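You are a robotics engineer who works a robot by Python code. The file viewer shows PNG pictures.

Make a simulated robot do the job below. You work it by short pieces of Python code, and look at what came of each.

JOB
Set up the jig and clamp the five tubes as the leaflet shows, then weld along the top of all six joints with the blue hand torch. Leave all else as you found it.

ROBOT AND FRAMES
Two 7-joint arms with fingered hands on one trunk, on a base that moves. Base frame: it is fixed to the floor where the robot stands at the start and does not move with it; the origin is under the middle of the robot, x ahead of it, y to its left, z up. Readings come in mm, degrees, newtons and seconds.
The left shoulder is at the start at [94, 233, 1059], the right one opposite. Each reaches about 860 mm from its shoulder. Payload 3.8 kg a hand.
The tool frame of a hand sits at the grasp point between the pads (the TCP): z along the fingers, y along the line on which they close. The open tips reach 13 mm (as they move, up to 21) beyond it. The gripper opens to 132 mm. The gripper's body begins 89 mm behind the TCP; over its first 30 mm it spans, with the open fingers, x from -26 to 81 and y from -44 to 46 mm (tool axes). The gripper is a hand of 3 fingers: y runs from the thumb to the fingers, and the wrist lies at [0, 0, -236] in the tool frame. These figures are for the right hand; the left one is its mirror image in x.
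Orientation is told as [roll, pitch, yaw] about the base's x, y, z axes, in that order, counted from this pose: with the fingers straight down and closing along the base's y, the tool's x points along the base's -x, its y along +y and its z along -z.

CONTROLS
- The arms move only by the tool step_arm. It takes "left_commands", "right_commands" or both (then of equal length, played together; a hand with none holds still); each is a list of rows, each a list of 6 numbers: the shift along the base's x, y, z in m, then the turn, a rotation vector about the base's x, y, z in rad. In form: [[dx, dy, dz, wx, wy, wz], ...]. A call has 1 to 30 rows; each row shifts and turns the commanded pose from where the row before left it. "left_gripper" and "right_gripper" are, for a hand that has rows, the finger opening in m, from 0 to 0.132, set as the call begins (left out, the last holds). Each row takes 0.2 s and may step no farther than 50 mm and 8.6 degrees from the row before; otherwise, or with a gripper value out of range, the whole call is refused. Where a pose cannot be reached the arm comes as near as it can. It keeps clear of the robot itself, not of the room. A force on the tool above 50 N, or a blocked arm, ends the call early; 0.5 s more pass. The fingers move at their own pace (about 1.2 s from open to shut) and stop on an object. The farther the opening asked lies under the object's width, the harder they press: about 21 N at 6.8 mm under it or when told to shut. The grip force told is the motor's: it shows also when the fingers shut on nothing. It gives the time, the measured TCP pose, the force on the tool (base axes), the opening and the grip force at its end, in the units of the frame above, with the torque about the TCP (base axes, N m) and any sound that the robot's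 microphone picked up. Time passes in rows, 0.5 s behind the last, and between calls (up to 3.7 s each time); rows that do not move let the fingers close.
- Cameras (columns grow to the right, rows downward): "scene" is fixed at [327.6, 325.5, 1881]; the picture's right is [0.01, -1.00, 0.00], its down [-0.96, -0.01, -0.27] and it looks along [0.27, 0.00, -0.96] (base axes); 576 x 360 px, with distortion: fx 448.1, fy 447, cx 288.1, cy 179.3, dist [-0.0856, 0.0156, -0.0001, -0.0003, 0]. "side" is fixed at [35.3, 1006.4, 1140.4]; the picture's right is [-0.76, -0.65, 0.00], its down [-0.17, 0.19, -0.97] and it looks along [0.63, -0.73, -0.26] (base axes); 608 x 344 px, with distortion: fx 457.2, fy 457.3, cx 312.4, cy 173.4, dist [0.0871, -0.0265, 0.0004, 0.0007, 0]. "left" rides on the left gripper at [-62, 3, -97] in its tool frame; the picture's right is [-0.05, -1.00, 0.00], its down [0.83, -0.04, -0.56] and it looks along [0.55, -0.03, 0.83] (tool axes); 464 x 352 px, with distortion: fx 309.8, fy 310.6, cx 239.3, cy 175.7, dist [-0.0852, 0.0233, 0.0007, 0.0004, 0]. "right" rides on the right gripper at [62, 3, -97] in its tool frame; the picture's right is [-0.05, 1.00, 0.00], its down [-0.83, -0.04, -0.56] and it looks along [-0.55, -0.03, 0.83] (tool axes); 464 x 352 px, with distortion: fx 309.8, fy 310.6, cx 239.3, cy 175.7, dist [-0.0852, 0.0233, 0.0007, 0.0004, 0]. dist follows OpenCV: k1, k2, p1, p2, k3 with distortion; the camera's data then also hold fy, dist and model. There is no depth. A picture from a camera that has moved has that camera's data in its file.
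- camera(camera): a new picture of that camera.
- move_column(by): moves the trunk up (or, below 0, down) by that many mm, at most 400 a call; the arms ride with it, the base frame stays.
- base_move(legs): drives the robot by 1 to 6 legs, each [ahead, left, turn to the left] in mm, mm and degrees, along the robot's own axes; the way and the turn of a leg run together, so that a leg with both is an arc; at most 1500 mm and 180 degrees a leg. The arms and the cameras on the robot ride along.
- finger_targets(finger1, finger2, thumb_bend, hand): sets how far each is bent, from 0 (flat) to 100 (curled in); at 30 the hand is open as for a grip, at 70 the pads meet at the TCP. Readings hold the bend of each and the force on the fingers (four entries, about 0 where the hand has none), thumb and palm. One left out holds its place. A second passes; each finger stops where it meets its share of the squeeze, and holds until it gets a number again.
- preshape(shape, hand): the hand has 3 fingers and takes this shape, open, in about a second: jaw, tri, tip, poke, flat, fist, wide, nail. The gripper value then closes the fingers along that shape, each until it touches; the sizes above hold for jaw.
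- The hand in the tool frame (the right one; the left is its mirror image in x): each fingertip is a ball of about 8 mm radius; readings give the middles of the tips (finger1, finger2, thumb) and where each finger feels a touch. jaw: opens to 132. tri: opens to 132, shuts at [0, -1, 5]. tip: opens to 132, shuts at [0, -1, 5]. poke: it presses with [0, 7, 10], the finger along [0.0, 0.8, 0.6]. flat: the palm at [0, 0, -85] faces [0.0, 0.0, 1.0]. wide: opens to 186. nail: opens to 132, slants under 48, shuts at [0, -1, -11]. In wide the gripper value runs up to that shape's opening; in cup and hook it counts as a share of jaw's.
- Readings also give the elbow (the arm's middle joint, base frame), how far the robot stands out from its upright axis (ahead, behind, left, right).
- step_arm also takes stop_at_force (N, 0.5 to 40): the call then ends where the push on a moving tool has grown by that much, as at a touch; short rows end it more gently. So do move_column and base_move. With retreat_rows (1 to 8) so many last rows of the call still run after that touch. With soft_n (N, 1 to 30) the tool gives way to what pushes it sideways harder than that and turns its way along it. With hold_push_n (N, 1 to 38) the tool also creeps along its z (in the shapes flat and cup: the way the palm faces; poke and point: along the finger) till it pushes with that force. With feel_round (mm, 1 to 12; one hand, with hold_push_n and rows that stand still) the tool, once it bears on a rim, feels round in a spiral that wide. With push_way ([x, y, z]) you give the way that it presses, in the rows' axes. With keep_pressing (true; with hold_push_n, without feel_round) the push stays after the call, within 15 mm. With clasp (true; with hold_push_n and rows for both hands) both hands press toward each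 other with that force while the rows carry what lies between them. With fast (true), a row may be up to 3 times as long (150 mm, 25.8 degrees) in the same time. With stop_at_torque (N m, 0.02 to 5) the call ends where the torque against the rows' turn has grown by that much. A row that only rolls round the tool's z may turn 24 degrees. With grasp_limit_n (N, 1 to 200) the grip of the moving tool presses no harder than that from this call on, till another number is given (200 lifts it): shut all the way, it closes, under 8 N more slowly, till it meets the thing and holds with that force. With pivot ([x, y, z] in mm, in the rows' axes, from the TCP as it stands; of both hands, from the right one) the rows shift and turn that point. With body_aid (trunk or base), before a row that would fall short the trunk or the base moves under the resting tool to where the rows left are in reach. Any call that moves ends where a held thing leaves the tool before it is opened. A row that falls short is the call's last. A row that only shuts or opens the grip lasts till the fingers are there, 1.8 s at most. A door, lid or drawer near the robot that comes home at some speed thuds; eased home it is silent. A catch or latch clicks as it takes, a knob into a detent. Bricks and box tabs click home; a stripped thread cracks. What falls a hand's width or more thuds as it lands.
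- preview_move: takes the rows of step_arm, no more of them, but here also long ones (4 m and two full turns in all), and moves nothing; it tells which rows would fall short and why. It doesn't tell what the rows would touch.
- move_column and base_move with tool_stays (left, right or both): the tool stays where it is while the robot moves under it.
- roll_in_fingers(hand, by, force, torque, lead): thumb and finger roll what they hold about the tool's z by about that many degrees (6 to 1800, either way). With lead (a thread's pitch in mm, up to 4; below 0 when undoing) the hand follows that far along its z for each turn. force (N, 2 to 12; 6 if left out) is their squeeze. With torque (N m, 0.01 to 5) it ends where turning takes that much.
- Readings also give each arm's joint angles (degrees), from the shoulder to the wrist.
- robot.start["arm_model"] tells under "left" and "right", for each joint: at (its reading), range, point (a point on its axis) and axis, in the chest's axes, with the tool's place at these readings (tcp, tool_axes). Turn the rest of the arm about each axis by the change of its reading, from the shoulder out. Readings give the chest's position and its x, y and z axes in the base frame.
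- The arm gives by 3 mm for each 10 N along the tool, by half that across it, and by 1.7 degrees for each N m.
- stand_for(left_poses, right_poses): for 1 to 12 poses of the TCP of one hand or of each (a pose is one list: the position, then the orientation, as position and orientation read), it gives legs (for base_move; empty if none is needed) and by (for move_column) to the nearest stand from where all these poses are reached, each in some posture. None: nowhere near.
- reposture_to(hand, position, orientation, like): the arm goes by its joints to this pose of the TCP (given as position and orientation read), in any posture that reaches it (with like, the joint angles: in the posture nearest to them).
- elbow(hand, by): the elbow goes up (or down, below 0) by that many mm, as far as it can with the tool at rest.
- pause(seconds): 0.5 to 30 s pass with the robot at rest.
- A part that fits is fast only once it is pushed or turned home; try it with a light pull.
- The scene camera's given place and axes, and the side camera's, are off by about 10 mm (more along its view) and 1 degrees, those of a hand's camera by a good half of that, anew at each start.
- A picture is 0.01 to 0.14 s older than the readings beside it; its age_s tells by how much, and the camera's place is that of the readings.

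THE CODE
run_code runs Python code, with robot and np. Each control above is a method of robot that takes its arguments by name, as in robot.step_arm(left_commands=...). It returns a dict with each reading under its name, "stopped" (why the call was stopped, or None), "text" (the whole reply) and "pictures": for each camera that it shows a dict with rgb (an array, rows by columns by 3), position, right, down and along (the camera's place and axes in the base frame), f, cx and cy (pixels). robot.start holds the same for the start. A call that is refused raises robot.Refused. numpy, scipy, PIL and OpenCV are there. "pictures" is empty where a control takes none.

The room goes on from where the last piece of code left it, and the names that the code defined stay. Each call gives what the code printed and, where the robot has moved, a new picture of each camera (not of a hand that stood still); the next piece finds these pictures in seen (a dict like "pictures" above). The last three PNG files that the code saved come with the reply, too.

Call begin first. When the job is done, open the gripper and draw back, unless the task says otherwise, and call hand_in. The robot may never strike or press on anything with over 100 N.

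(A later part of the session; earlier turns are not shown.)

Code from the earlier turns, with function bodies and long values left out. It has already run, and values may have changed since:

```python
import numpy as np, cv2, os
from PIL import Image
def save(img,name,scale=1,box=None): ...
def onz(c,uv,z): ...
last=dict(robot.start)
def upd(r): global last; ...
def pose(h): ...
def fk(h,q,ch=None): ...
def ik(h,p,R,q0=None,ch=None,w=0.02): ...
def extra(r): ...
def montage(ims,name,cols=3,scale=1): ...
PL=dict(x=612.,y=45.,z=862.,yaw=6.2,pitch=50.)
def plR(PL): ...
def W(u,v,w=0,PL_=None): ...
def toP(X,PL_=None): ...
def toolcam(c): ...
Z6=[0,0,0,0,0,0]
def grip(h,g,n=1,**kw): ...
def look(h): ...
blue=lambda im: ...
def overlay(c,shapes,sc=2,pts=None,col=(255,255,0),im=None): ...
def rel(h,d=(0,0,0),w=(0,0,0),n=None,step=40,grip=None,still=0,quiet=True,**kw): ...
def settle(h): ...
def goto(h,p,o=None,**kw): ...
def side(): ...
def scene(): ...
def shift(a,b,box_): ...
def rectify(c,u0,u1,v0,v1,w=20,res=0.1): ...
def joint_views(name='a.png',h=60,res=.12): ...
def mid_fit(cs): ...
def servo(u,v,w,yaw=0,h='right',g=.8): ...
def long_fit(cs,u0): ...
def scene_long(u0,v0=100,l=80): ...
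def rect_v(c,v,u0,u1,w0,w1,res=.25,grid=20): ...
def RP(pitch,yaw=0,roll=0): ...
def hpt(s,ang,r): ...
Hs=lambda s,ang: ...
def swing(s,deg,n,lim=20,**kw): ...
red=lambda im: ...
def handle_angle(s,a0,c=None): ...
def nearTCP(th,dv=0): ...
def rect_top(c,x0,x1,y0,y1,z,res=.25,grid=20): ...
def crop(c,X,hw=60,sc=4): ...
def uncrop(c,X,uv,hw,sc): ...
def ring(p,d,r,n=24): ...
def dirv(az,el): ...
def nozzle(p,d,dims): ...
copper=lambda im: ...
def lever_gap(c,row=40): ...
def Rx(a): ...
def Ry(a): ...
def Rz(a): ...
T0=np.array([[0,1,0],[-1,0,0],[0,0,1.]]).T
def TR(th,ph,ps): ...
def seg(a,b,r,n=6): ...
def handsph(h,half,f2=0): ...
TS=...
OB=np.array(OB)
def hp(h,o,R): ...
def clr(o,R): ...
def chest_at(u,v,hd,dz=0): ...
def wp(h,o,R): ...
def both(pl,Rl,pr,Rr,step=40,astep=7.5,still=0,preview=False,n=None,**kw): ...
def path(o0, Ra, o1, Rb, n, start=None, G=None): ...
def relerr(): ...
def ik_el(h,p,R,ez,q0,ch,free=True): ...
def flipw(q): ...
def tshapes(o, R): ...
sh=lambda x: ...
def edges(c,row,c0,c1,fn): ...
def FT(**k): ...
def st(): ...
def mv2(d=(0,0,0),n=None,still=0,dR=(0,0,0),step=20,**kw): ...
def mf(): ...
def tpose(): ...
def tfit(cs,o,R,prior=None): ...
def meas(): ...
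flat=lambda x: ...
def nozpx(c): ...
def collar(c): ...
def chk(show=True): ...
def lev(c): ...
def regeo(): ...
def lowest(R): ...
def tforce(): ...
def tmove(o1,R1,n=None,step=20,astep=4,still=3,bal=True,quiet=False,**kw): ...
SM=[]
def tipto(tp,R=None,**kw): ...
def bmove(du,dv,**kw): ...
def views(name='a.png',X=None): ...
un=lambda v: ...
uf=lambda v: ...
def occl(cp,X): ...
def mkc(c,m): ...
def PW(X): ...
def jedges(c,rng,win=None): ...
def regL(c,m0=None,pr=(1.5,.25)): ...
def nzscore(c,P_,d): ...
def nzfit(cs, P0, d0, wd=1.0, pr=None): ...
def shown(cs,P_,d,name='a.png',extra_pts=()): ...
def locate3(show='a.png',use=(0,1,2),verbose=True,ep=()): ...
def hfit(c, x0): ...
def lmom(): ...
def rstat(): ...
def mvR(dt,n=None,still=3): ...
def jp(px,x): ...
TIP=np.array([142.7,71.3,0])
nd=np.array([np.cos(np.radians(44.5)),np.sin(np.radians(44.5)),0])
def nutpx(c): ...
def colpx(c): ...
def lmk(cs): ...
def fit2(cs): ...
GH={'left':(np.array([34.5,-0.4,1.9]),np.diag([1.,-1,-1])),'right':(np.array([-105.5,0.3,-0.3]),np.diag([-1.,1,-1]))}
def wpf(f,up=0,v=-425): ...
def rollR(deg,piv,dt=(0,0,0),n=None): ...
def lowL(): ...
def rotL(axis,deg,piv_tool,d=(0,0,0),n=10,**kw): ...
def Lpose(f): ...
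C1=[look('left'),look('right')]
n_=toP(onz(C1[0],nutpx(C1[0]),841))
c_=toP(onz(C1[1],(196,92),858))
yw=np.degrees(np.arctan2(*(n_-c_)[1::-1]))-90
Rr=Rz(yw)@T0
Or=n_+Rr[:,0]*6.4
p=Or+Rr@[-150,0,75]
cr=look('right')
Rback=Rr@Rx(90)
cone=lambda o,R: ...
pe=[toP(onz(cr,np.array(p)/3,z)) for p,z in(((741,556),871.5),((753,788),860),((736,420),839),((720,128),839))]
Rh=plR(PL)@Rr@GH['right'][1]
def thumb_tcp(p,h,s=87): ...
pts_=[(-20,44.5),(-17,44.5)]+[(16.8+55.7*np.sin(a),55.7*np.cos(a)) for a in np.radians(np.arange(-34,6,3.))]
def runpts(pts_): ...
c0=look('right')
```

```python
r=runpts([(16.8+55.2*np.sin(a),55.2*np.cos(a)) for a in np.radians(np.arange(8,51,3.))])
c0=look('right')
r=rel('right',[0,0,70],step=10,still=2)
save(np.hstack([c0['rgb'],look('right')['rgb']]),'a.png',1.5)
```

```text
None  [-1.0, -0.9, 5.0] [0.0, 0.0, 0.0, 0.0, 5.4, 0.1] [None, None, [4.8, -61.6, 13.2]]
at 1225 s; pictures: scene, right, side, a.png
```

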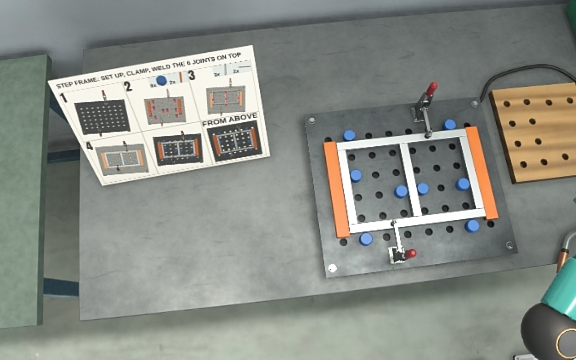

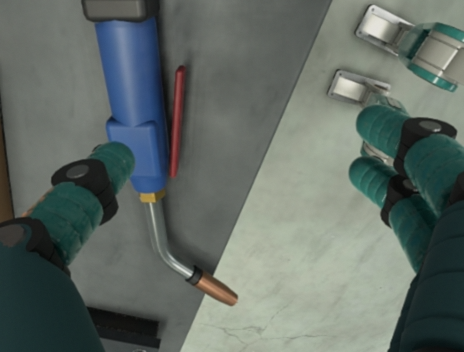

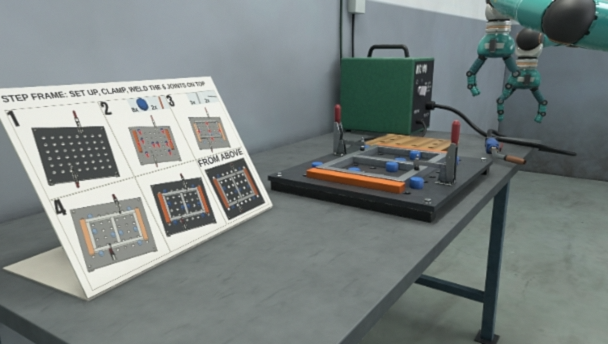

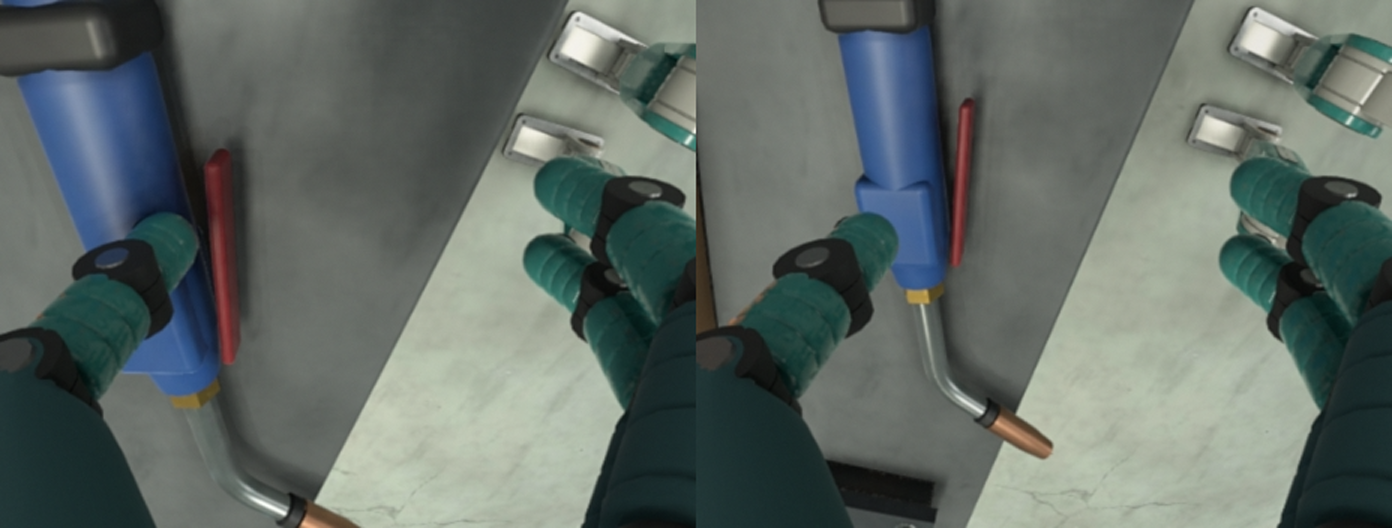

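```python
DL,DR=np.diag([1.,-1,-1]),np.diag([-1.,1,-1])
GHpick={'left':(np.array([34.5,0,0])+Rx(20)@[0,-0.4,1.9],Rx(20)@DL),'right':(np.array([-105,0.3,-2.6]),DR)}
GHweld={'left':(np.array([34.5,0,0])+Rx(14)@[0,-0.4,1.9],Rx(14)@DL),'right':(np.array([-106,0,0])+Rx(9)@[0,-19,-22.5],Rx(9)@DR)}
GH=dict(GHweld)
QL,QR=[100,45,-80,120,10,-95,145],[125,52,-90,118,25,-90,-128]
def armclr(h,q,ch):
    pts=toP(fk(h,q,ch)[2]);X=np.array([pts[3]+(pts[-1]-pts[3])*t for t in np.linspace(0,1,8)])
    return (np.linalg.norm(X[:,None]-OB[None,:,:3],axis=2)-55-OB[None,:,3]).min(),pts[3]
for th,ph,ps,hd,dist,lat in[(54,12,-40,-40,590,0),(54,12,-40,-25,590,0),(54,12,-55,-40,600,0)]:
    R=TR(th,ph,ps);print((th,ph,ps,hd),'tilt',np.degrees(np.arccos(-(R@nd)[2])).round(1))
    for u,v in SM:
        o=np.array([u,v,22])-R@TIP;b=o-dirv(ps,0)*dist;b[0]=min(b[0],-470);ch=chest_at(b[0],b[1],hd)
        out=[]
        for h,q0 in(('left',QL),('right',QR)):
            q,e,mg,el=ik(h,*wp(h,o,R),q0,ch);c_,el=armclr(h,q,ch);out.append((round(e,1),round(mg),round(c_),el.round().tolist(),q.round().astype(int).tolist()))
        print('  ',(round(u),round(v)),np.min([clr(o+[0,dv,0],R) for dv in(-10,10)],0),b[:2].round(),out)
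```

```text
(54, 12, -40, -40) tilt 14.7
   (-90, 149) [56. 72. 62.] [-533.  487.] [(np.float64(0.0), 19, 151, [-55.0, 527.0, 106.0], [73, 35, -45, 125, 4, -89, 119]), (np.float64(0.0), 29, 147, [-453.0, 28.0, 422.0], [136, 47, -99, 111, 40, -86, -127])]
   (-89, -1) [  9. 125.  35.] [-533.  337.] [(np.float64(0.0), 19, 27, [-54.0, 378.0, 106.0], [73, 35, -45, 125, 4, -89, 119]), (np.float64(0.0), 29, 121, [-453.0, -122.0, 422.0], [136, 47, -99, 111, 40, -86, -127])]
   (-88, -149) [ 43. 182. 172.] [-532.  189.] [(np.float64(0.0), 19, -4, [-54.0, 229.0, 106.0], [73, 35, -45, 125, 4, -89, 119]), (np.float64(0.0), 29, 197, [-452.0, -270.0, 422.0], [136, 47, -99, 111, 40, -86, -127])]
   (89, 150) [152. 140. 149.] [-470.  488.] [(np.float64(0.0), 32, 208, [41.0, 583.0, 148.0], [75, 49, -43, 112, 15, -68, 118]), (np.float64(0.0), 37, 163, [-318.0, 83.0, 394.0], [133, 31, -99, 80, 41, -75, -135])]
   (90, 0) [ 48. 130.  32.] [-470.  338.] [(np.float64(0.0), 32, 124, [40.0, 433.0, 145.0], [74, 48, -43, 112, 15, -68, 117]), (np.float64(0.0), 37, 161, [-317.0, -66.0, 394.0], [133, 31, -99, 80, 41, -75, -135])]
   (91, -149) [ 56. 198.  62.] [-470.  189.] [(np.float64(0.0), 32, 108, [40.0, 284.0, 145.0], [74, 48, -42, 112, 15, -68, 117]), (np.float64(0.0), 37, 209, [-317.0, -214.0, 393.0], [133, 30, -99, 79, 41, -74, -135])]
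(54, 12, -40, -25) tilt 14.7
   (-90, 149) [56. 72. 62.] [-533.  487.] [(np.float64(0.0), 33, 151, [-92.0, 559.0, 130.0], [84, 23, -54, 111, 7, -79, 119]), (np.float64(0.0), 19, 147, [-421.0, -6.0, 424.0], [136, 67, -103, 125, 40, -95, -124])]
   (-89, -1) [  9. 125.  35.] [-533.  337.] [(np.float64(0.0), 33, 27, [-91.0, 410.0, 130.0], [84, 23, -54, 111, 7, -79, 119]), (np.float64(0.0), 19, 121, [-420.0, -155.0, 424.0], [136, 67, -103, 125, 40, -95, -124])]
   (-88, -149) [ 43. 182. 172.] [-532.  189.] [(np.float64(0.0), 33, -6, [-90.0, 261.0, 130.0], [84, 23, -54, 111, 7, -79, 119]), (np.float64(0.0), 19, 197, [-419.0, -304.0, 424.0], [136, 67, -103, 125, 40, -95, -124])]
   (89, 150) [152. 140. 149.] [-470.  488.] [(np.float64(0.0), 48, 208, [-23.0, 584.0, 123.0], [81, 26, -44, 96, 14, -62, 105]), (np.float64(0.0), 30, 164, [-287.0, 37.0, 404.0], [132, 52, -101, 98, 40, -85, -131])]
   (90, 0) [ 48. 130.  32.] [-470.  338.] [(np.float64(0.0), 48, 124, [-13.0, 440.0, 141.0], [84, 29, -48, 96, 15, -61, 109]), (np.float64(0.0), 31, 171, [-287.0, -112.0, 404.0], [132, 52, -101, 98, 40, -84, -131])]
   (91, -149) [ 56. 198.  62.] [-470.  189.] [(np.float64(0.0), 48, 94, [-14.0, 291.0, 140.0], [83, 29, -48, 96, 15, -61, 109]), (np.float64(0.0), 31, 209, [-287.0, -261.0, 404.0], [132, 52, -101, 98, 40, -84, -131])]
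(54, 12, -55, -40) tilt 14.7
   (-90, 149) [67. 67. 61.] [-470.  599.] [(np.float64(0.0), 37, 171, [-13.0, 568.0, 134.0], [84, 26, -52, 107, 10, -73, 117]), (np.float64(0.0), 23, 161, [-460.0, 100.0, 419.0], [135, 62, -102, 117, 40, -92, -126])]
   (-89, -1) [ 20. 119.  36.] [-470.  449.] [(np.float64(0.0), 37, 45, [-13.0, 418.0, 133.0], [83, 26, -52, 107, 10, -73, 116]), (np.float64(0.0), 23, 117, [-460.0, -49.0, 419.0], [135, 61, -102, 116, 40, -92, -126])]
   (-88, -149) [ 32. 161. 176.] [-470.  301.] [(np.float64(0.0), 37, 25, [-12.0, 270.0, 134.0], [84, 26, -52, 107, 10, -72, 117]), (np.float64(0.0), 23, 178, [-459.0, -198.0, 419.0], [135, 61, -102, 116, 40, -92, -126])]
   (89, 150) [157. 166. 157.] [-470.  600.] [(np.float64(0.0), 56, 236, [33.0, 625.0, 178.0], [86, 41, -51, 88, 27, -45, 105]), (np.float64(0.0), 35, 183, [-322.0, 182.0, 380.0], [130, 32, -101, 68, 43, -77, -137])]
   (90, 0) [ 47. 147.  29.] [-470.  450.] [(np.float64(0.0), 56, 149, [33.0, 475.0, 178.0], [86, 41, -51, 88, 27, -45, 105]), (np.float64(0.0), 35, 147, [-321.0, 32.0, 380.0], [130, 32, -101, 68, 43, -77, -137])]
   (91, -149) [ 57. 195.  63.] [-470.  301.] [(np.float64(0.0), 56, 104, [34.0, 326.0, 181.0], [87, 41, -52, 88, 28, -45, 106]), (np.float64(0.0), 34, 198, [-321.0, -116.0, 380.0], [130, 32, -101, 68, 44, -77, -138])]
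at 1225 s; pictures: none, as the robot has not moved
```

```python
GHov={'left':(np.array([35,0,4.5]),DL),'right':(np.array([-109,0,3.]),DR)};GH=dict(GHov)
Og=Or+Rr@[0,33,0];o=Og+[0,0,65]
goto('right',*wp('right',o+[0,0,20],Rr),grip=95)
both(*wp('left',o,Rr),*wp('right',o,Rr),still=2,step=20)
B6=[look('left'),look('right')];O4,R4,yw=fit2(B6);print(O4,yw)
o=O4+[0,0,65]
both(*wp('left',o,R4),*wp('right',o,R4),still=2,step=20)
B6=[look('left'),look('right')];O4,R4,yw=fit2(B6);print(O4,yw,tfit(B6,O4,R4)[2:])
montage([overlay(c,tshapes(O4,R4),2) for c in B6],'a.png',2,.75)
GH=dict(GHpick)
both(*wp('left',O4,R4),*wp('right',O4,R4),preview=True);print(last['left_joint angles'],last['right_joint angles'])
```

```text
right p [570.5, -498.3, 927.7] o [0.0, -0.3, 118.2] F [-1.3, -0.2, -0.8] M [-0.02, -0.01, 0.01] gap 92.6 gf 0.1 stop None t 1225.7
err [1.1 2.2] None 
[-158.68 -433.66  -17.76] 17.010621713151345
err [1.6 1.1] None 
[-157.44 -433.68  -17.76] 16.39110423779072 (array([-0.1 , -2.9 , -0.75,  1.32, -1.55,  0.14]), np.float64(0.2685460576271061), 177)
every row is in reach
left fingertips at the last pose, as now bent (base frame): [[539.0, -370.0, 825.0], [530.0, -348.0, 824.0], [469.0, -387.0, 852.0]]
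right fingertips at the last pose, as now bent (base frame): [[513.0, -533.0, 833.0], [503.0, -510.0, 833.0], [611.0, -477.0, 834.0]]
[102.6, 50.5, -69.4, 97.5, 91.4, -92.2, 85.8] [112.1, 41.2, -80.8, 82.1, 96.8, -85.5, -132.4]
at 1228 s; pictures: scene, right, left, side, a.png
```

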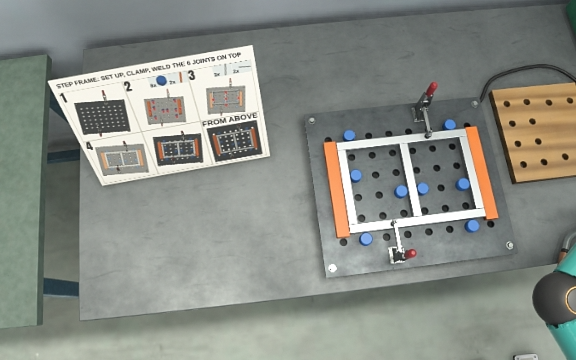

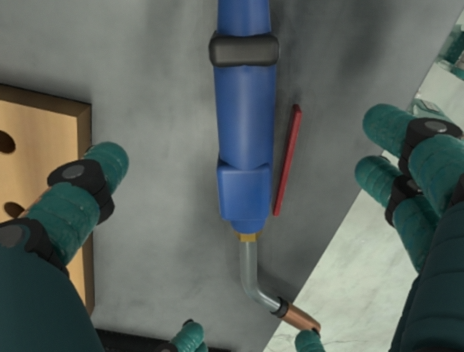

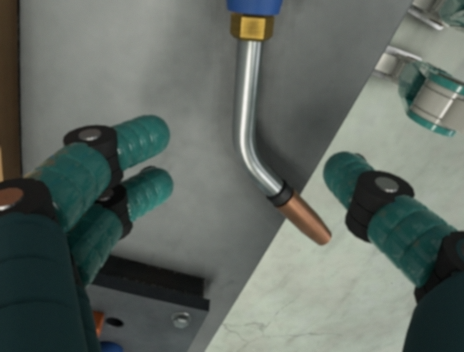

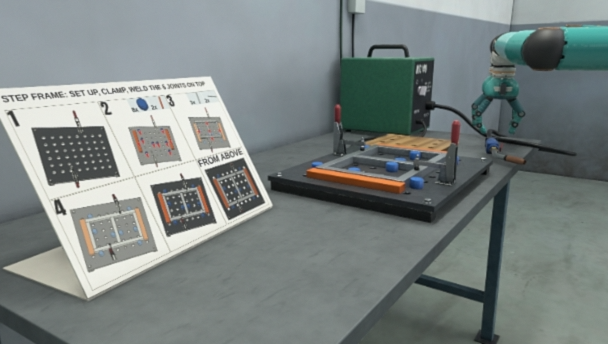

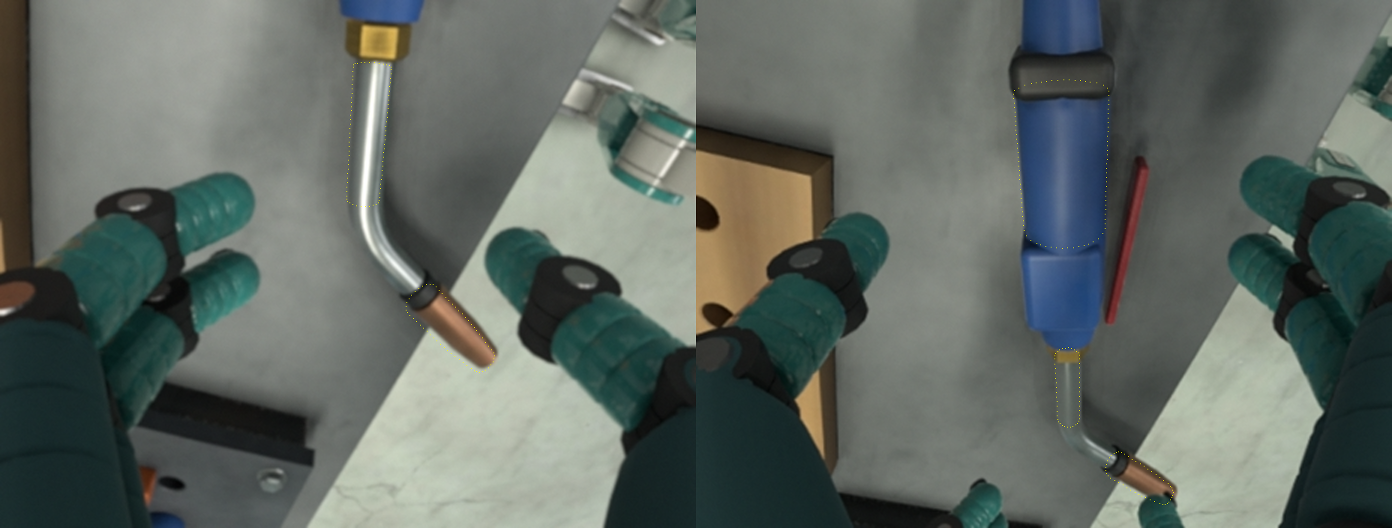

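```python
import inspect
np.set_printoptions(precision=3,suppress=True)
for nm in ['GH','GHpick','GHweld','GHov','TIP','nd','T0','O0','O4','R4','PL','YAW','OB','PICKBASE']:
    print(nm,globals().get(nm))
```

```text
GH {'left': (array([34.5  , -1.026,  1.649]), array([[ 1.   ,  0.   ,  0.   ],
       [ 0.   , -0.94 ,  0.342],
       [ 0.   , -0.342, -0.94 ]])), 'right': (array([-105. ,    0.3,   -2.6]), array([[-1.,  0.,  0.],
       [ 0.,  1.,  0.],
       [ 0.,  0., -1.]]))}
GHpick {'left': (array([34.5  , -1.026,  1.649]), array([[ 1.   ,  0.   ,  0.   ],
       [ 0.   , -0.94 ,  0.342],
       [ 0.   , -0.342, -0.94 ]])), 'right': (array([-105. ,    0.3,   -2.6]), array([[-1.,  0.,  0.],
       [ 0.,  1.,  0.],
       [ 0.,  0., -1.]]))}
GHweld {'left': (array([34.5  , -0.848,  1.747]), array([[ 1.   ,  0.   ,  0.   ],
       [ 0.   , -0.97 ,  0.242],
       [ 0.   , -0.242, -0.97 ]])), 'right': (array([-106.   ,  -15.246,  -25.195]), array([[-1.   ,  0.   ,  0.   ],
       [ 0.   ,  0.988,  0.156],
       [ 0.   ,  0.156, -0.988]]))}
GHov {'left': (array([35. ,  0. ,  4.5]), array([[ 1.,  0.,  0.],
       [ 0., -1.,  0.],
       [ 0.,  0., -1.]])), 'right': (array([-109.,    0.,    3.]), array([[-1.,  0.,  0.],
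       [ 0.,  1.,  0.],
       [ 0.,  0., -1.]]))}
TIP [142.7  71.3   0. ]
nd [0.713 0.701 0.   ]
T0 [[ 0. -1.  0.]
 [ 1.  0.  0.]
 [ 0.  0.  1.]]
O0 [-137.265 -485.152  -17.763]
O4 [-157.439 -433.681  -17.76 ]
R4 [[-0.282 -0.959  0.   ]
 [ 0.959 -0.282  0.   ]
 [ 0.     0.     1.   ]]
PL {'x': np.float64(620.1154759572678), 'y': np.float64(46.41816512632747), 'z': np.float64(857.7628481936771), 'yaw': np.float64(7.115113156635896), 'pitch': 50.0}
YAW 7.115113156635896
OB [[ 179.     -60.      90.      11.   ]
 [ 179.     -60.      99.      11.   ]
 [ 179.     -60.     108.      11.   ]
 [ 179.     -60.     117.      11.   ]
 [ 179.     -60.     126.      11.   ]
 [ 179.     -60.     135.      11.   ]
 [ 175.     -60.      15.      22.   ]
 [ 175.     -60.      30.      22.   ]
 [ 175.     -60.      45.      22.   ]
 [ 175.     -60.      60.      22.   ]
 [ 175.     -60.      75.      22.   ]
 [ 165.     -60.      48.       9.   ]
 [ 155.714  -60.      48.       9.   ]
 [ 146.429  -60.      48.       9.   ]
 [ 137.143  -60.      48.       9.   ]
 [ 127.857  -60.      48.       9.   ]
 [ 118.571  -60.      48.       9.   ]
 [ 109.286  -60.      48.       9.   ]
 [ 100.     -60.      48.       9.   ]
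 [ 100.     -60.      28.       9.   ]
 [ 100.     -60.      39.333    9.   ]
 [ 100.     -60.      50.667    9.   ]
 [ 100.     -60.      62.       9.   ]
 [-179.      60.      90.      11.   ]
 [-179.      60.      99.      11.   ]
 [-179.      60.     108.      11.   ]
 [-179.      60.     117.      11.   ]
 [-179.      60.     126.      11.   ]
 [-179.      60.     135.      11.   ]
 [-175.      60.      15.      22.   ]
 [-175.      60.      30.      22.   ]
 [-175.      60.      45.      22.   ]
 [-175.      60.      60.      22.   ]
 [-175.      60.      75.      22.   ]
 [-165.      60.      48.       9.   ]
 [-155.714   60.      48.       9.   ]
 [-146.429   60.      48.       9.   ]
 [-137.143   60.      48.       9.   ]
 [-127.857   60.      48.       9.   ]
 [-118.571   60.      48.       9.   ]
 [-109.286   60.      48.       9.   ]
 [-100.      60.      48.       9.   ]
 [-100.      60.      28.       9.   ]
 [-100.      60.      39.333    9.   ]
 [-100.      60.      50.667    9.   ]
 [-100.      60.      62.       9.   ]]
PICKBASE [17.4, -531.5, 7.8]
at 1228 s; pictures: none, as the robot has not moved
```

```python
s=scene();d=side();cl=look('left');cr=look('right')
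save(s['rgb'],'s.png',2);save(d['rgb'],'d.png',2);save(np.hstack([cl['rgb'],cr['rgb']]),'a.png',1.5)
print(TS.round(1))
```

```text
[[ 131.3   60.1    0.     8.7]
 [ 123.8   52.7    0.     8.7]
 [ 116.3   45.4    0.     8.7]
 [ 108.8   38.     0.     8.7]
 [ 101.3   30.6    0.     8.7]
 [  93.8   23.3    0.     8.7]
 [  86.4   15.9    0.     8.7]
 [  78.9    8.6    0.     8.7]
 [  71.4    1.2    0.     8.7]
 [  70.     0.     0.     7. ]
 [  58.3    0.     0.     7. ]
 [  46.6    0.     0.     7. ]
 [  34.9    0.     0.     7. ]
 [  23.1    0.     0.     7. ]
 [  11.4    0.     0.     7. ]
 [  -0.3    0.     0.     7. ]
 [ -12.     0.     0.     7. ]
 [ -25.     0.     0.    20. ]
 [ -42.8    0.     0.    20. ]
 [ -60.6    0.     0.    20. ]
 [ -78.3    0.     0.    20. ]
 [ -96.1    0.     0.    20. ]
 [-113.9    0.     0.    20. ]
 [-131.7    0.     0.    20. ]
 [-149.4    0.     0.    20. ]
 [-167.2    0.     0.    20. ]
 [-185.     0.     0.    20. ]
 [-185.     0.     0.     9. ]
 [-201.4    0.     0.     9. ]
 [-217.9    0.     0.     9. ]
 [-234.3    0.     0.     9. ]
 [-250.7    0.     0.     9. ]
 [-267.1    0.     0.     9. ]
 [-283.6    0.     0.     9. ]
 [-300.     0.     0.     9. ]]
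at 1228 s; pictures: s.png, d.png, a.png
```

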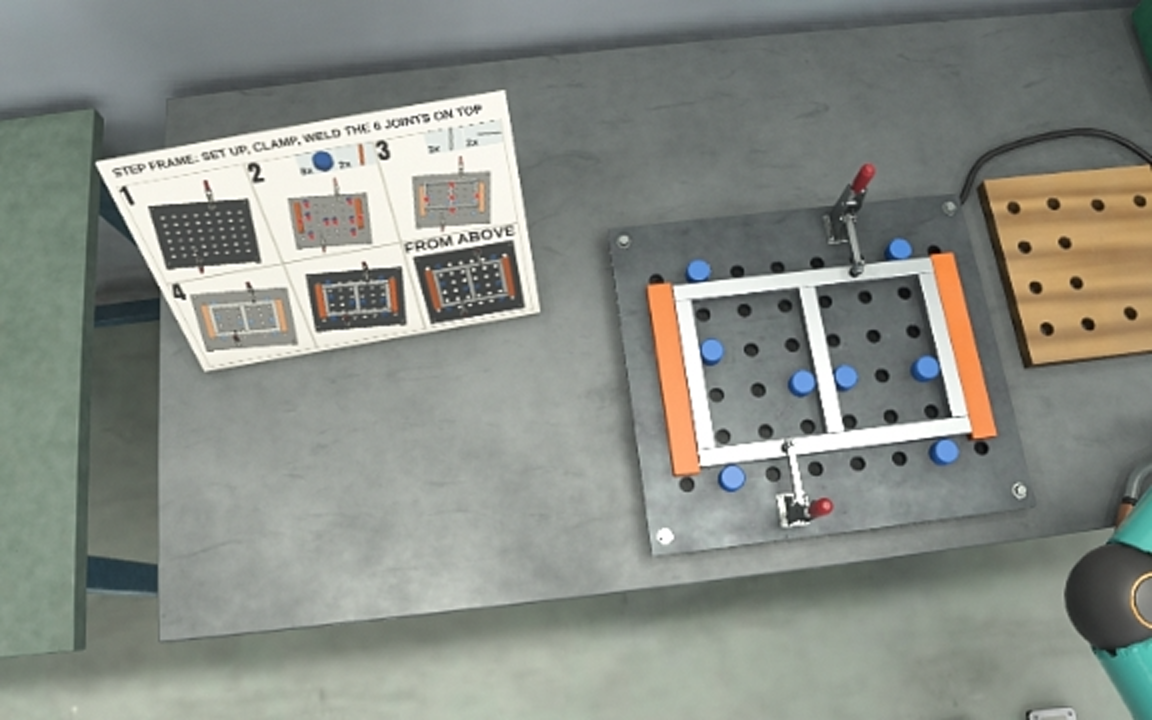

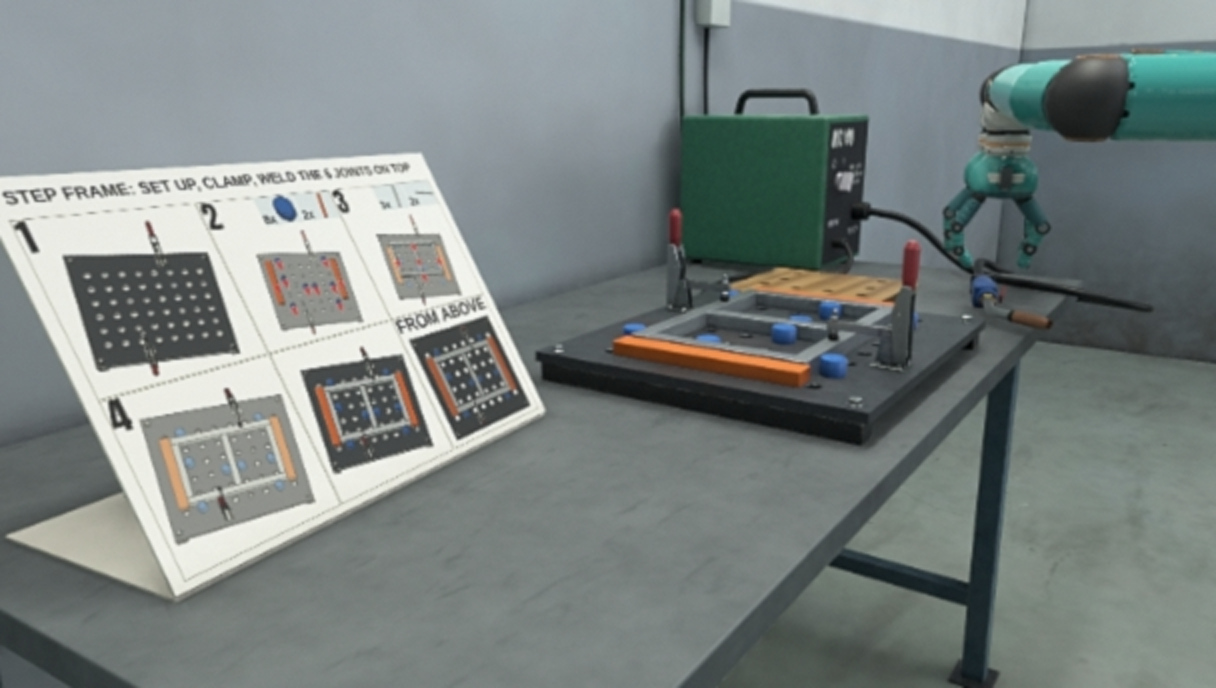

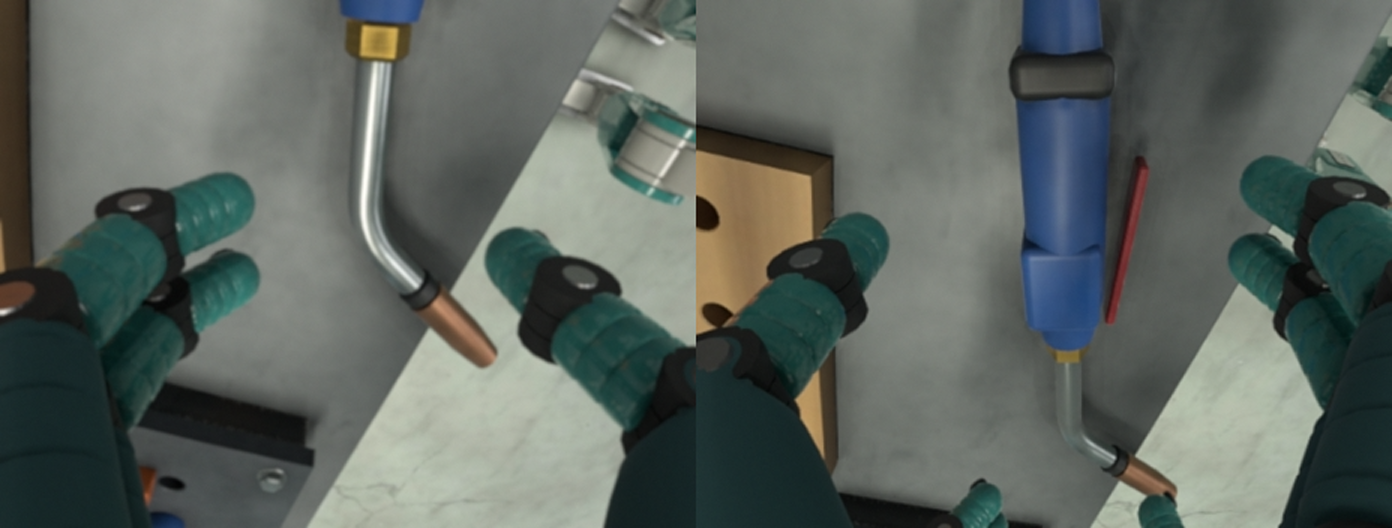

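```python
print(pose('left')[0],pose('right')[0],last['left_joint angles'],last['right_joint angles'])
o,R,yw=fit2([cl,cr]);print(o,yw,O4)
grip('left',30,n=2)
FT(finger1=55,finger2=45,thumb_bend=55)
up=np.array([0,0,30.])
pl,Rl=wp('left',O4+up,R4);pr,Rr=wp('right',O4+up,R4)
both(pl,Rl,pr,Rr,step=15,astep=4,still=2)
print(last['left_fingertips'],last['left_joint angles'],last['right_joint angles'])
cl=look('left');cr=look('right')
sh=tshapes(O4,R4)
save(np.hstack([overlay(cl,sh,2),overlay(cr,sh,2)]),'a.png',1)
```

```text
[ 503.7 -371.5  909.5] [ 562.  -503.   908.3] [102.6, 50.5, -69.4, 97.5, 91.4, -92.2, 85.8] [112.1, 41.2, -80.8, 82.1, 96.8, -85.5, -132.4]
[-157.439 -433.681  -17.76 ] 16.39110423779072 [-157.439 -433.681  -17.76 ]
t 1230.8 bend [55.0, 45.0, 55.0] ff [0.0, 0.0, 0.0, 0.0, 0.1, 0.1] tips [[12.2, 34.5, 5.2], [-12.3, 50.4, 5.3], [-0.3, -33.9, 3.7]] 
   FR [0.3, -0.2, 0.4] [-0.01, -0.04, 0.02] FL [0.2, 0.0, 0.3] [0.03, 0.01, 0.04] gapL 30.7 0.0 [0.0, 0.0, 0.0, 0.0, 0.1, 0.1]
err [1.4 2.2] None 
[[-11.8, 22.9, 5.1], [12.0, 21.9, 5.2], [0.3, -23.9, 4.7]] [98.5, 44.5, -69.4, 76.8, 104.7, -95.8, 70.0] [109.7, 40.0, -83.5, 82.0, 95.5, -81.2, -130.6]
at 1233 s; pictures: scene, right, left, side, a.png
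```

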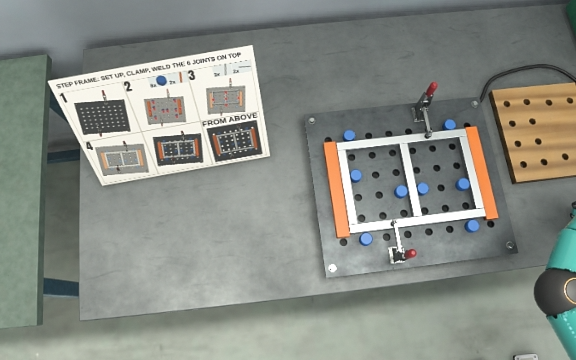

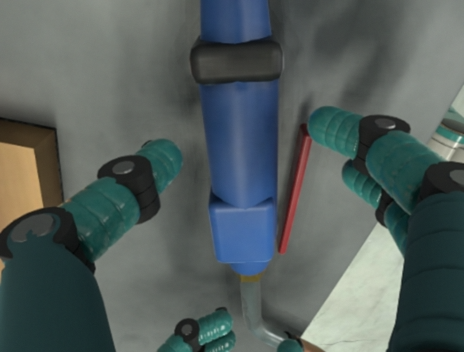

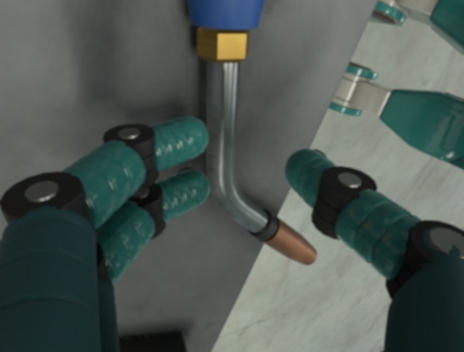

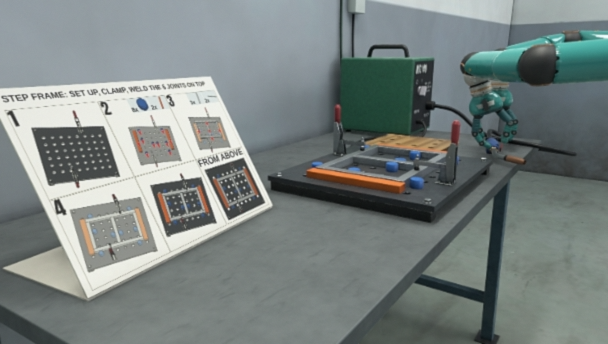

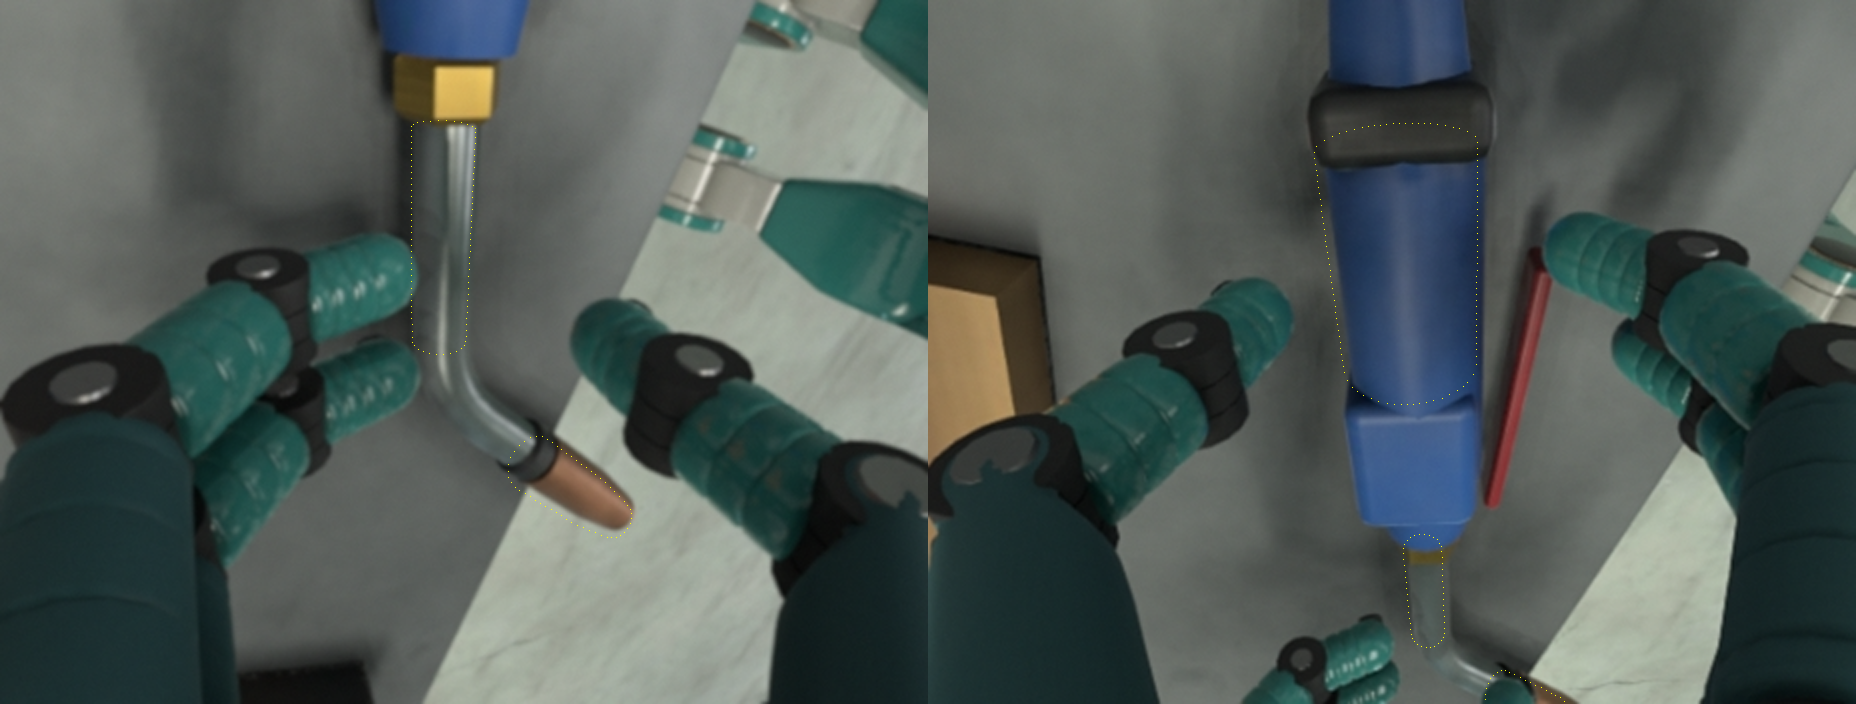

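```python
grip('left',24,n=2)
for upz in (10,1.0):
    up=np.array([0,0,upz])
    pl,Rl=wp('left',O4+up,R4);pr,Rr=wp('right',O4+up,R4)
    r=both(pl,Rl,pr,Rr,step=5,astep=4,still=3,stop_at_force=4)
    print(pose('left')[0],pose('right')[0],mf(),last['right_finger forces'],last['left_finger forces'],last.get('left_touch'),last.get('right_touch'))
    if r['stopped']:break
cl=look('left');cr=look('right');tl=toolcam(cl);tr=toolcam(cr)
print(pl,pr)
meas()
```

```text
err [2.3 2.4] None 
[ 505.6 -371.   849.5] [ 561.4 -500.4  848.2] (array([-0.06, -0.11, -0.17]), array([-0.08, -0.03,  0.13])) [0.0, 0.0, 0.0, 0.0, 0.0, 0.1] [0.1, 0.0, 0.0, 0.0, 0.0, 0.1] [None, None, [-2.9, -11.4, -15.6]] [None, None, [4.8, -61.6, 13.2]]
err [2.7 1.7] None 
[ 504.4 -373.6  844.2] [ 557.7 -499.3  837.9] (array([-0.23,  0.  , -0.14]), array([-0.17, -0.47, -0.13])) [0.1, 0.0, 0.0, 0.1, 0.0, 0.0] [0.0, 0.0, 0.0, 0.0, 0.0, 0.0] [None, None, [-2.9, -11.4, -15.6]] [None, None, [4.8, -61.6, 13.2]]
[ 504.787 -371.377  842.651] [ 559.21  -499.83   838.403]
R 20 [190.6 277.6] [51.245 -0.311 -2.437] 26.6
R 125 [191.4 287.6] [16.05  -0.422 -2.437] 35.0
R 160 [196.7 285.5] [ 1.192 -0.531 -2.437] 34.6
R 220 [205.5 283.4] [-30.018  -0.493  -2.437] 34.8
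at 1237 s; pictures: scene, right, left, side, a.png
```

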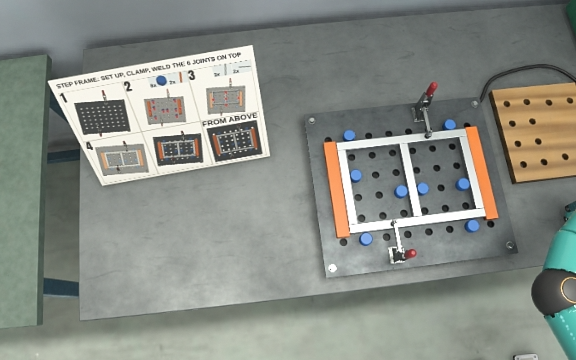

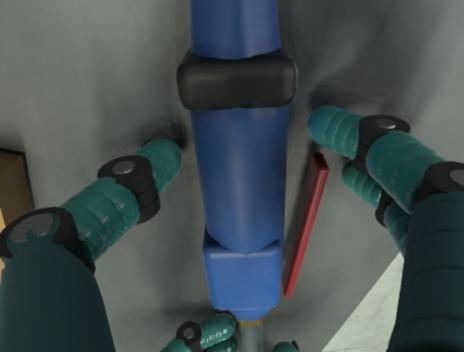

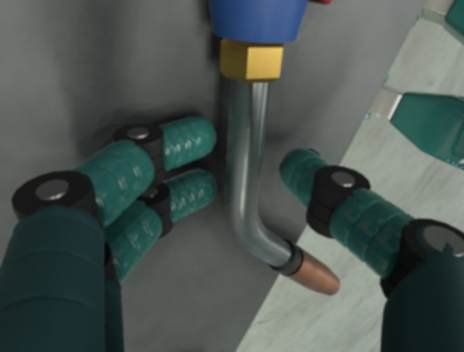

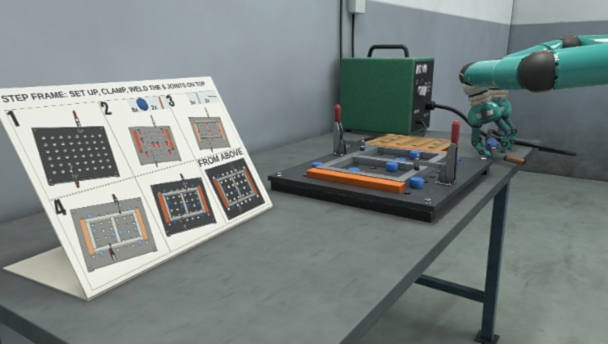

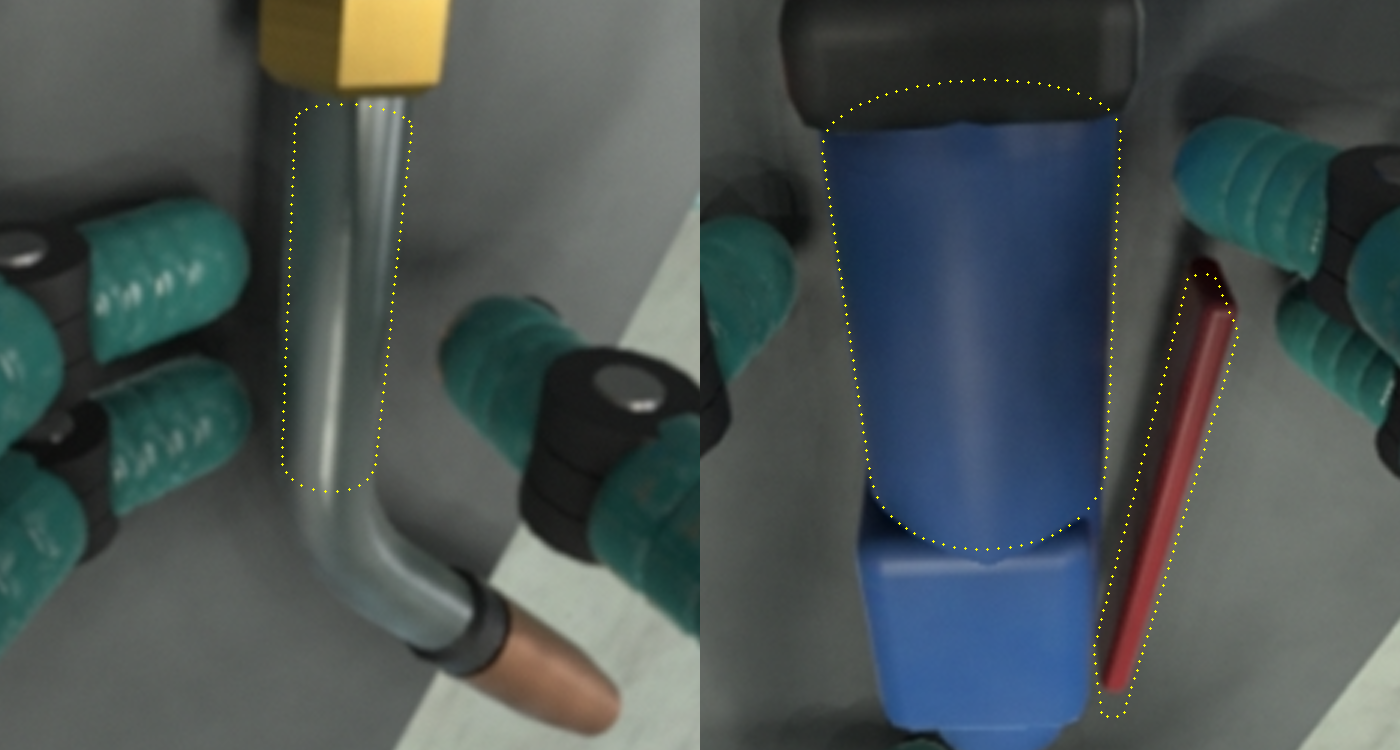

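```python
pl,Rl=wp('left',O4,R4)
goto('left',pl,Rl,step=2,stop_at_force=3)
settle('left')
print(pl,pose('left')[0],last['left_force'],last['left_finger forces'],last['left_fingertips'])
p,Rh=pose('left');print([ (p+Rh@np.array(t))[2]-8 for t in last['left_fingertips']])
# neck centre in tool frame
nk=W(*(O4+R4@np.array([34.5,0,0])));print('neck in tool',Rh.T@(nk-p))
cl=look('left');save(overlay(cl,tshapes(O4,R4),3),'a.png',1)
```

```text
left p [505.1, -369.8, 842.3] o [-20.0, 0.0, -66.8] F [-0.9, 0.9, -0.1] M [-0.02, 0.0, 0.04] gap 24.5 gf 0.1 stop None t 1237.6
[ 504.787 -371.377  841.651] [ 505.1 -369.8  842.3] [-0.2, -0.3, -0.1] [0.0, 0.0, 0.0, 0.1, 0.0, 0.0] [[-12.2, 20.5, 5.5], [12.2, 17.8, 4.7], [0.2, -20.9, 3.9]]
[np.float64(822.1202776475012), np.float64(823.7954861311093), np.float64(837.7834197744414)]
neck in tool [-1.332 -1.033  2.82 ]
at 1238 s; pictures: scene, side, a.png
```

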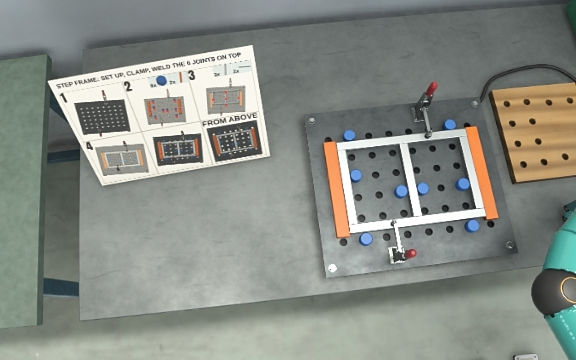

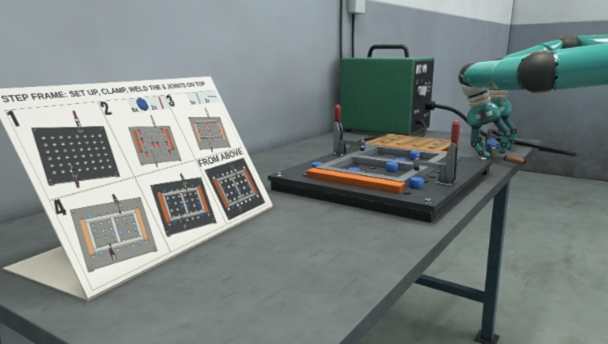

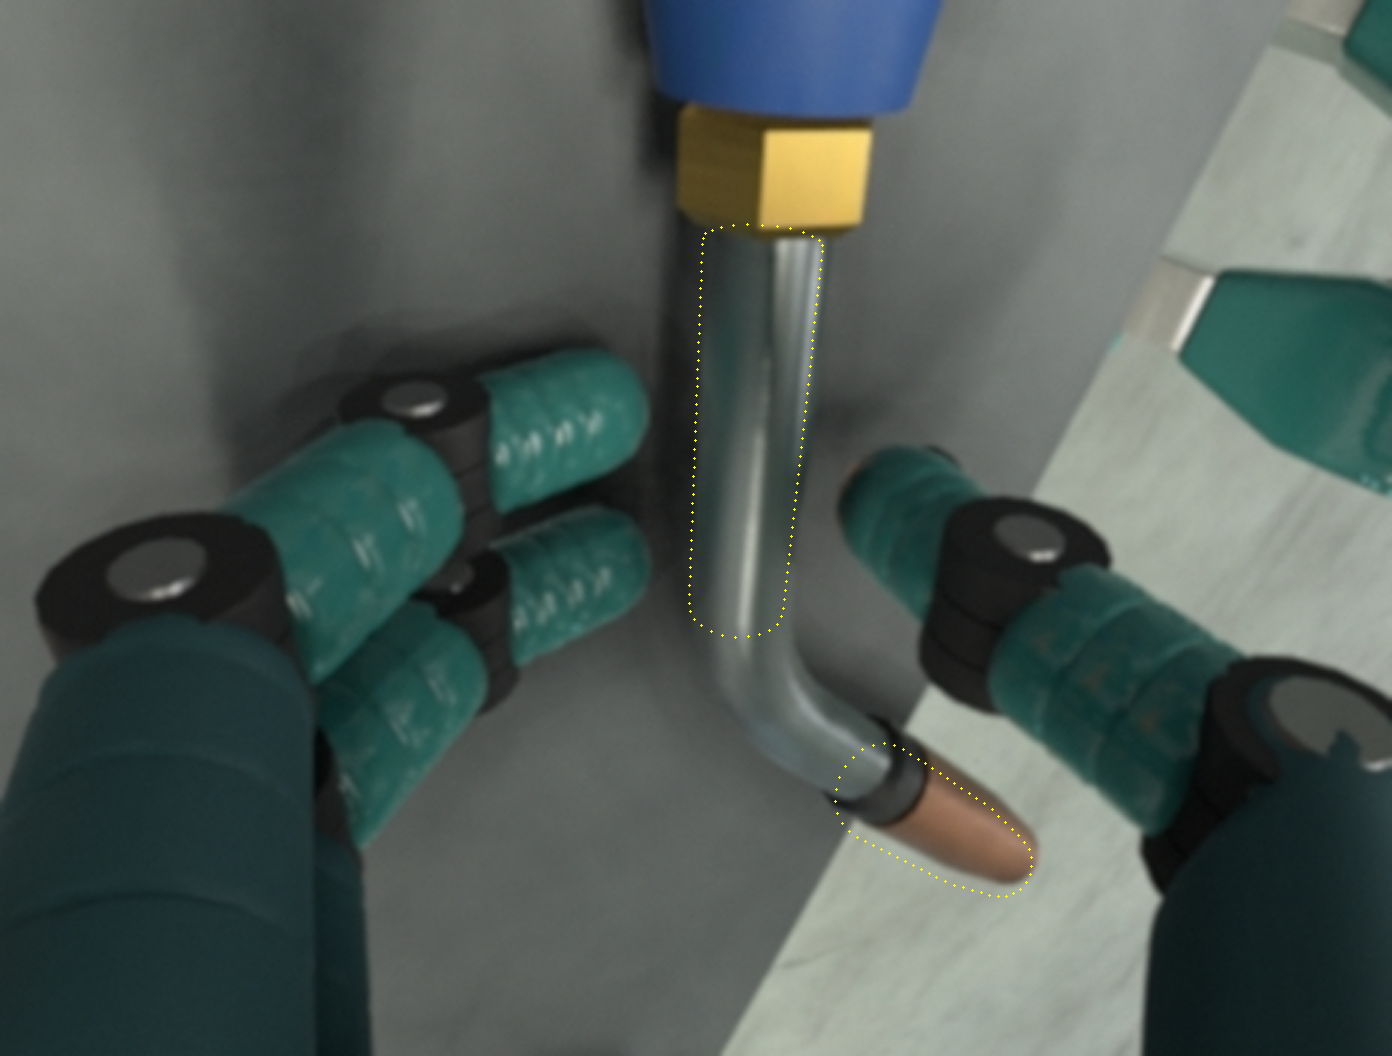

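```python
grip('left',0,n=4);st()
FT(finger1=59,thumb_bend=59.5)
FT(finger1=63.5,thumb_bend=62.5)
print(last['right_touch'],last['left_touch'])
cl,cr=chk()
```

```text
t 1239.7 bend [55.0, 45.0, 55.0] ff [0.0, 0.0, 0.0, 0.1, 0.0, 0.0] tips [[12.1, 33.3, 3.9], [-12.3, 50.4, 5.3], [-0.3, -33.9, 3.7]] 
   FR [-0.5, -0.8, -0.4] [0.01, -0.04, -0.02] FL [-0.4, -0.2, -0.1] [-0.02, -0.01, 0.01] gapL 9.7 20.8 [9.6, 9.8, 0.1, 0.1, 19.5, 0.0]
t 1240.6 bend [59.0, 45.0, 59.0] ff [0.0, 0.0, 0.0, 0.0, 0.0, 0.1] tips [[12.0, 27.5, 4.7], [-12.3, 50.4, 5.3], [0.3, -27.6, 4.3]] 
   FR [0.7, 1.0, -0.6] [0.02, 0.02, -0.01] FL [0.1, -0.3, -0.2] [0.05, -0.03, -0.04] gapL 9.7 21.2 [9.6, 9.8, 0.1, 0.0, 19.4, 0.0]
t 1241.7 bend [61.0, 45.0, 62.0] ff [8.6, 0.0, 0.0, 0.0, 8.7, 0.1] tips [[12.3, 22.8, 5.9], [-12.3, 50.4, 5.3], [0.8, -24.2, 5.0]] 
   FR [0.2, 0.1, -0.5] [0.0, 0.03, -0.05] FL [-0.9, 0.4, -0.2] [0.05, 0.03, 0.05] gapL 9.7 21.0 [9.9, 9.0, 0.0, 0.0, 20.0, 0.1]
[[12.4, 16.5, 6.1], None, [0.1, -17.0, 3.8]] [[-11.9, 6.4, 4.3], [11.6, 6.4, 4.5], [0.1, -8.8, 4.0]]
nozzle [ 319.5  277.4 1048. ] handle [ 58.9 107.9 191.5 278.1 205.3 282.9] touchR [[12.4, 16.5, 6.1], None, [0.1, -17.0, 3.8]] touchL [[-11.9, 6.4, 4.3], [11.6, 6.4, 4.5], [0.1, -8.8, 4.0]]
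at 1242 s; pictures: scene, right, left, side, a.png
```

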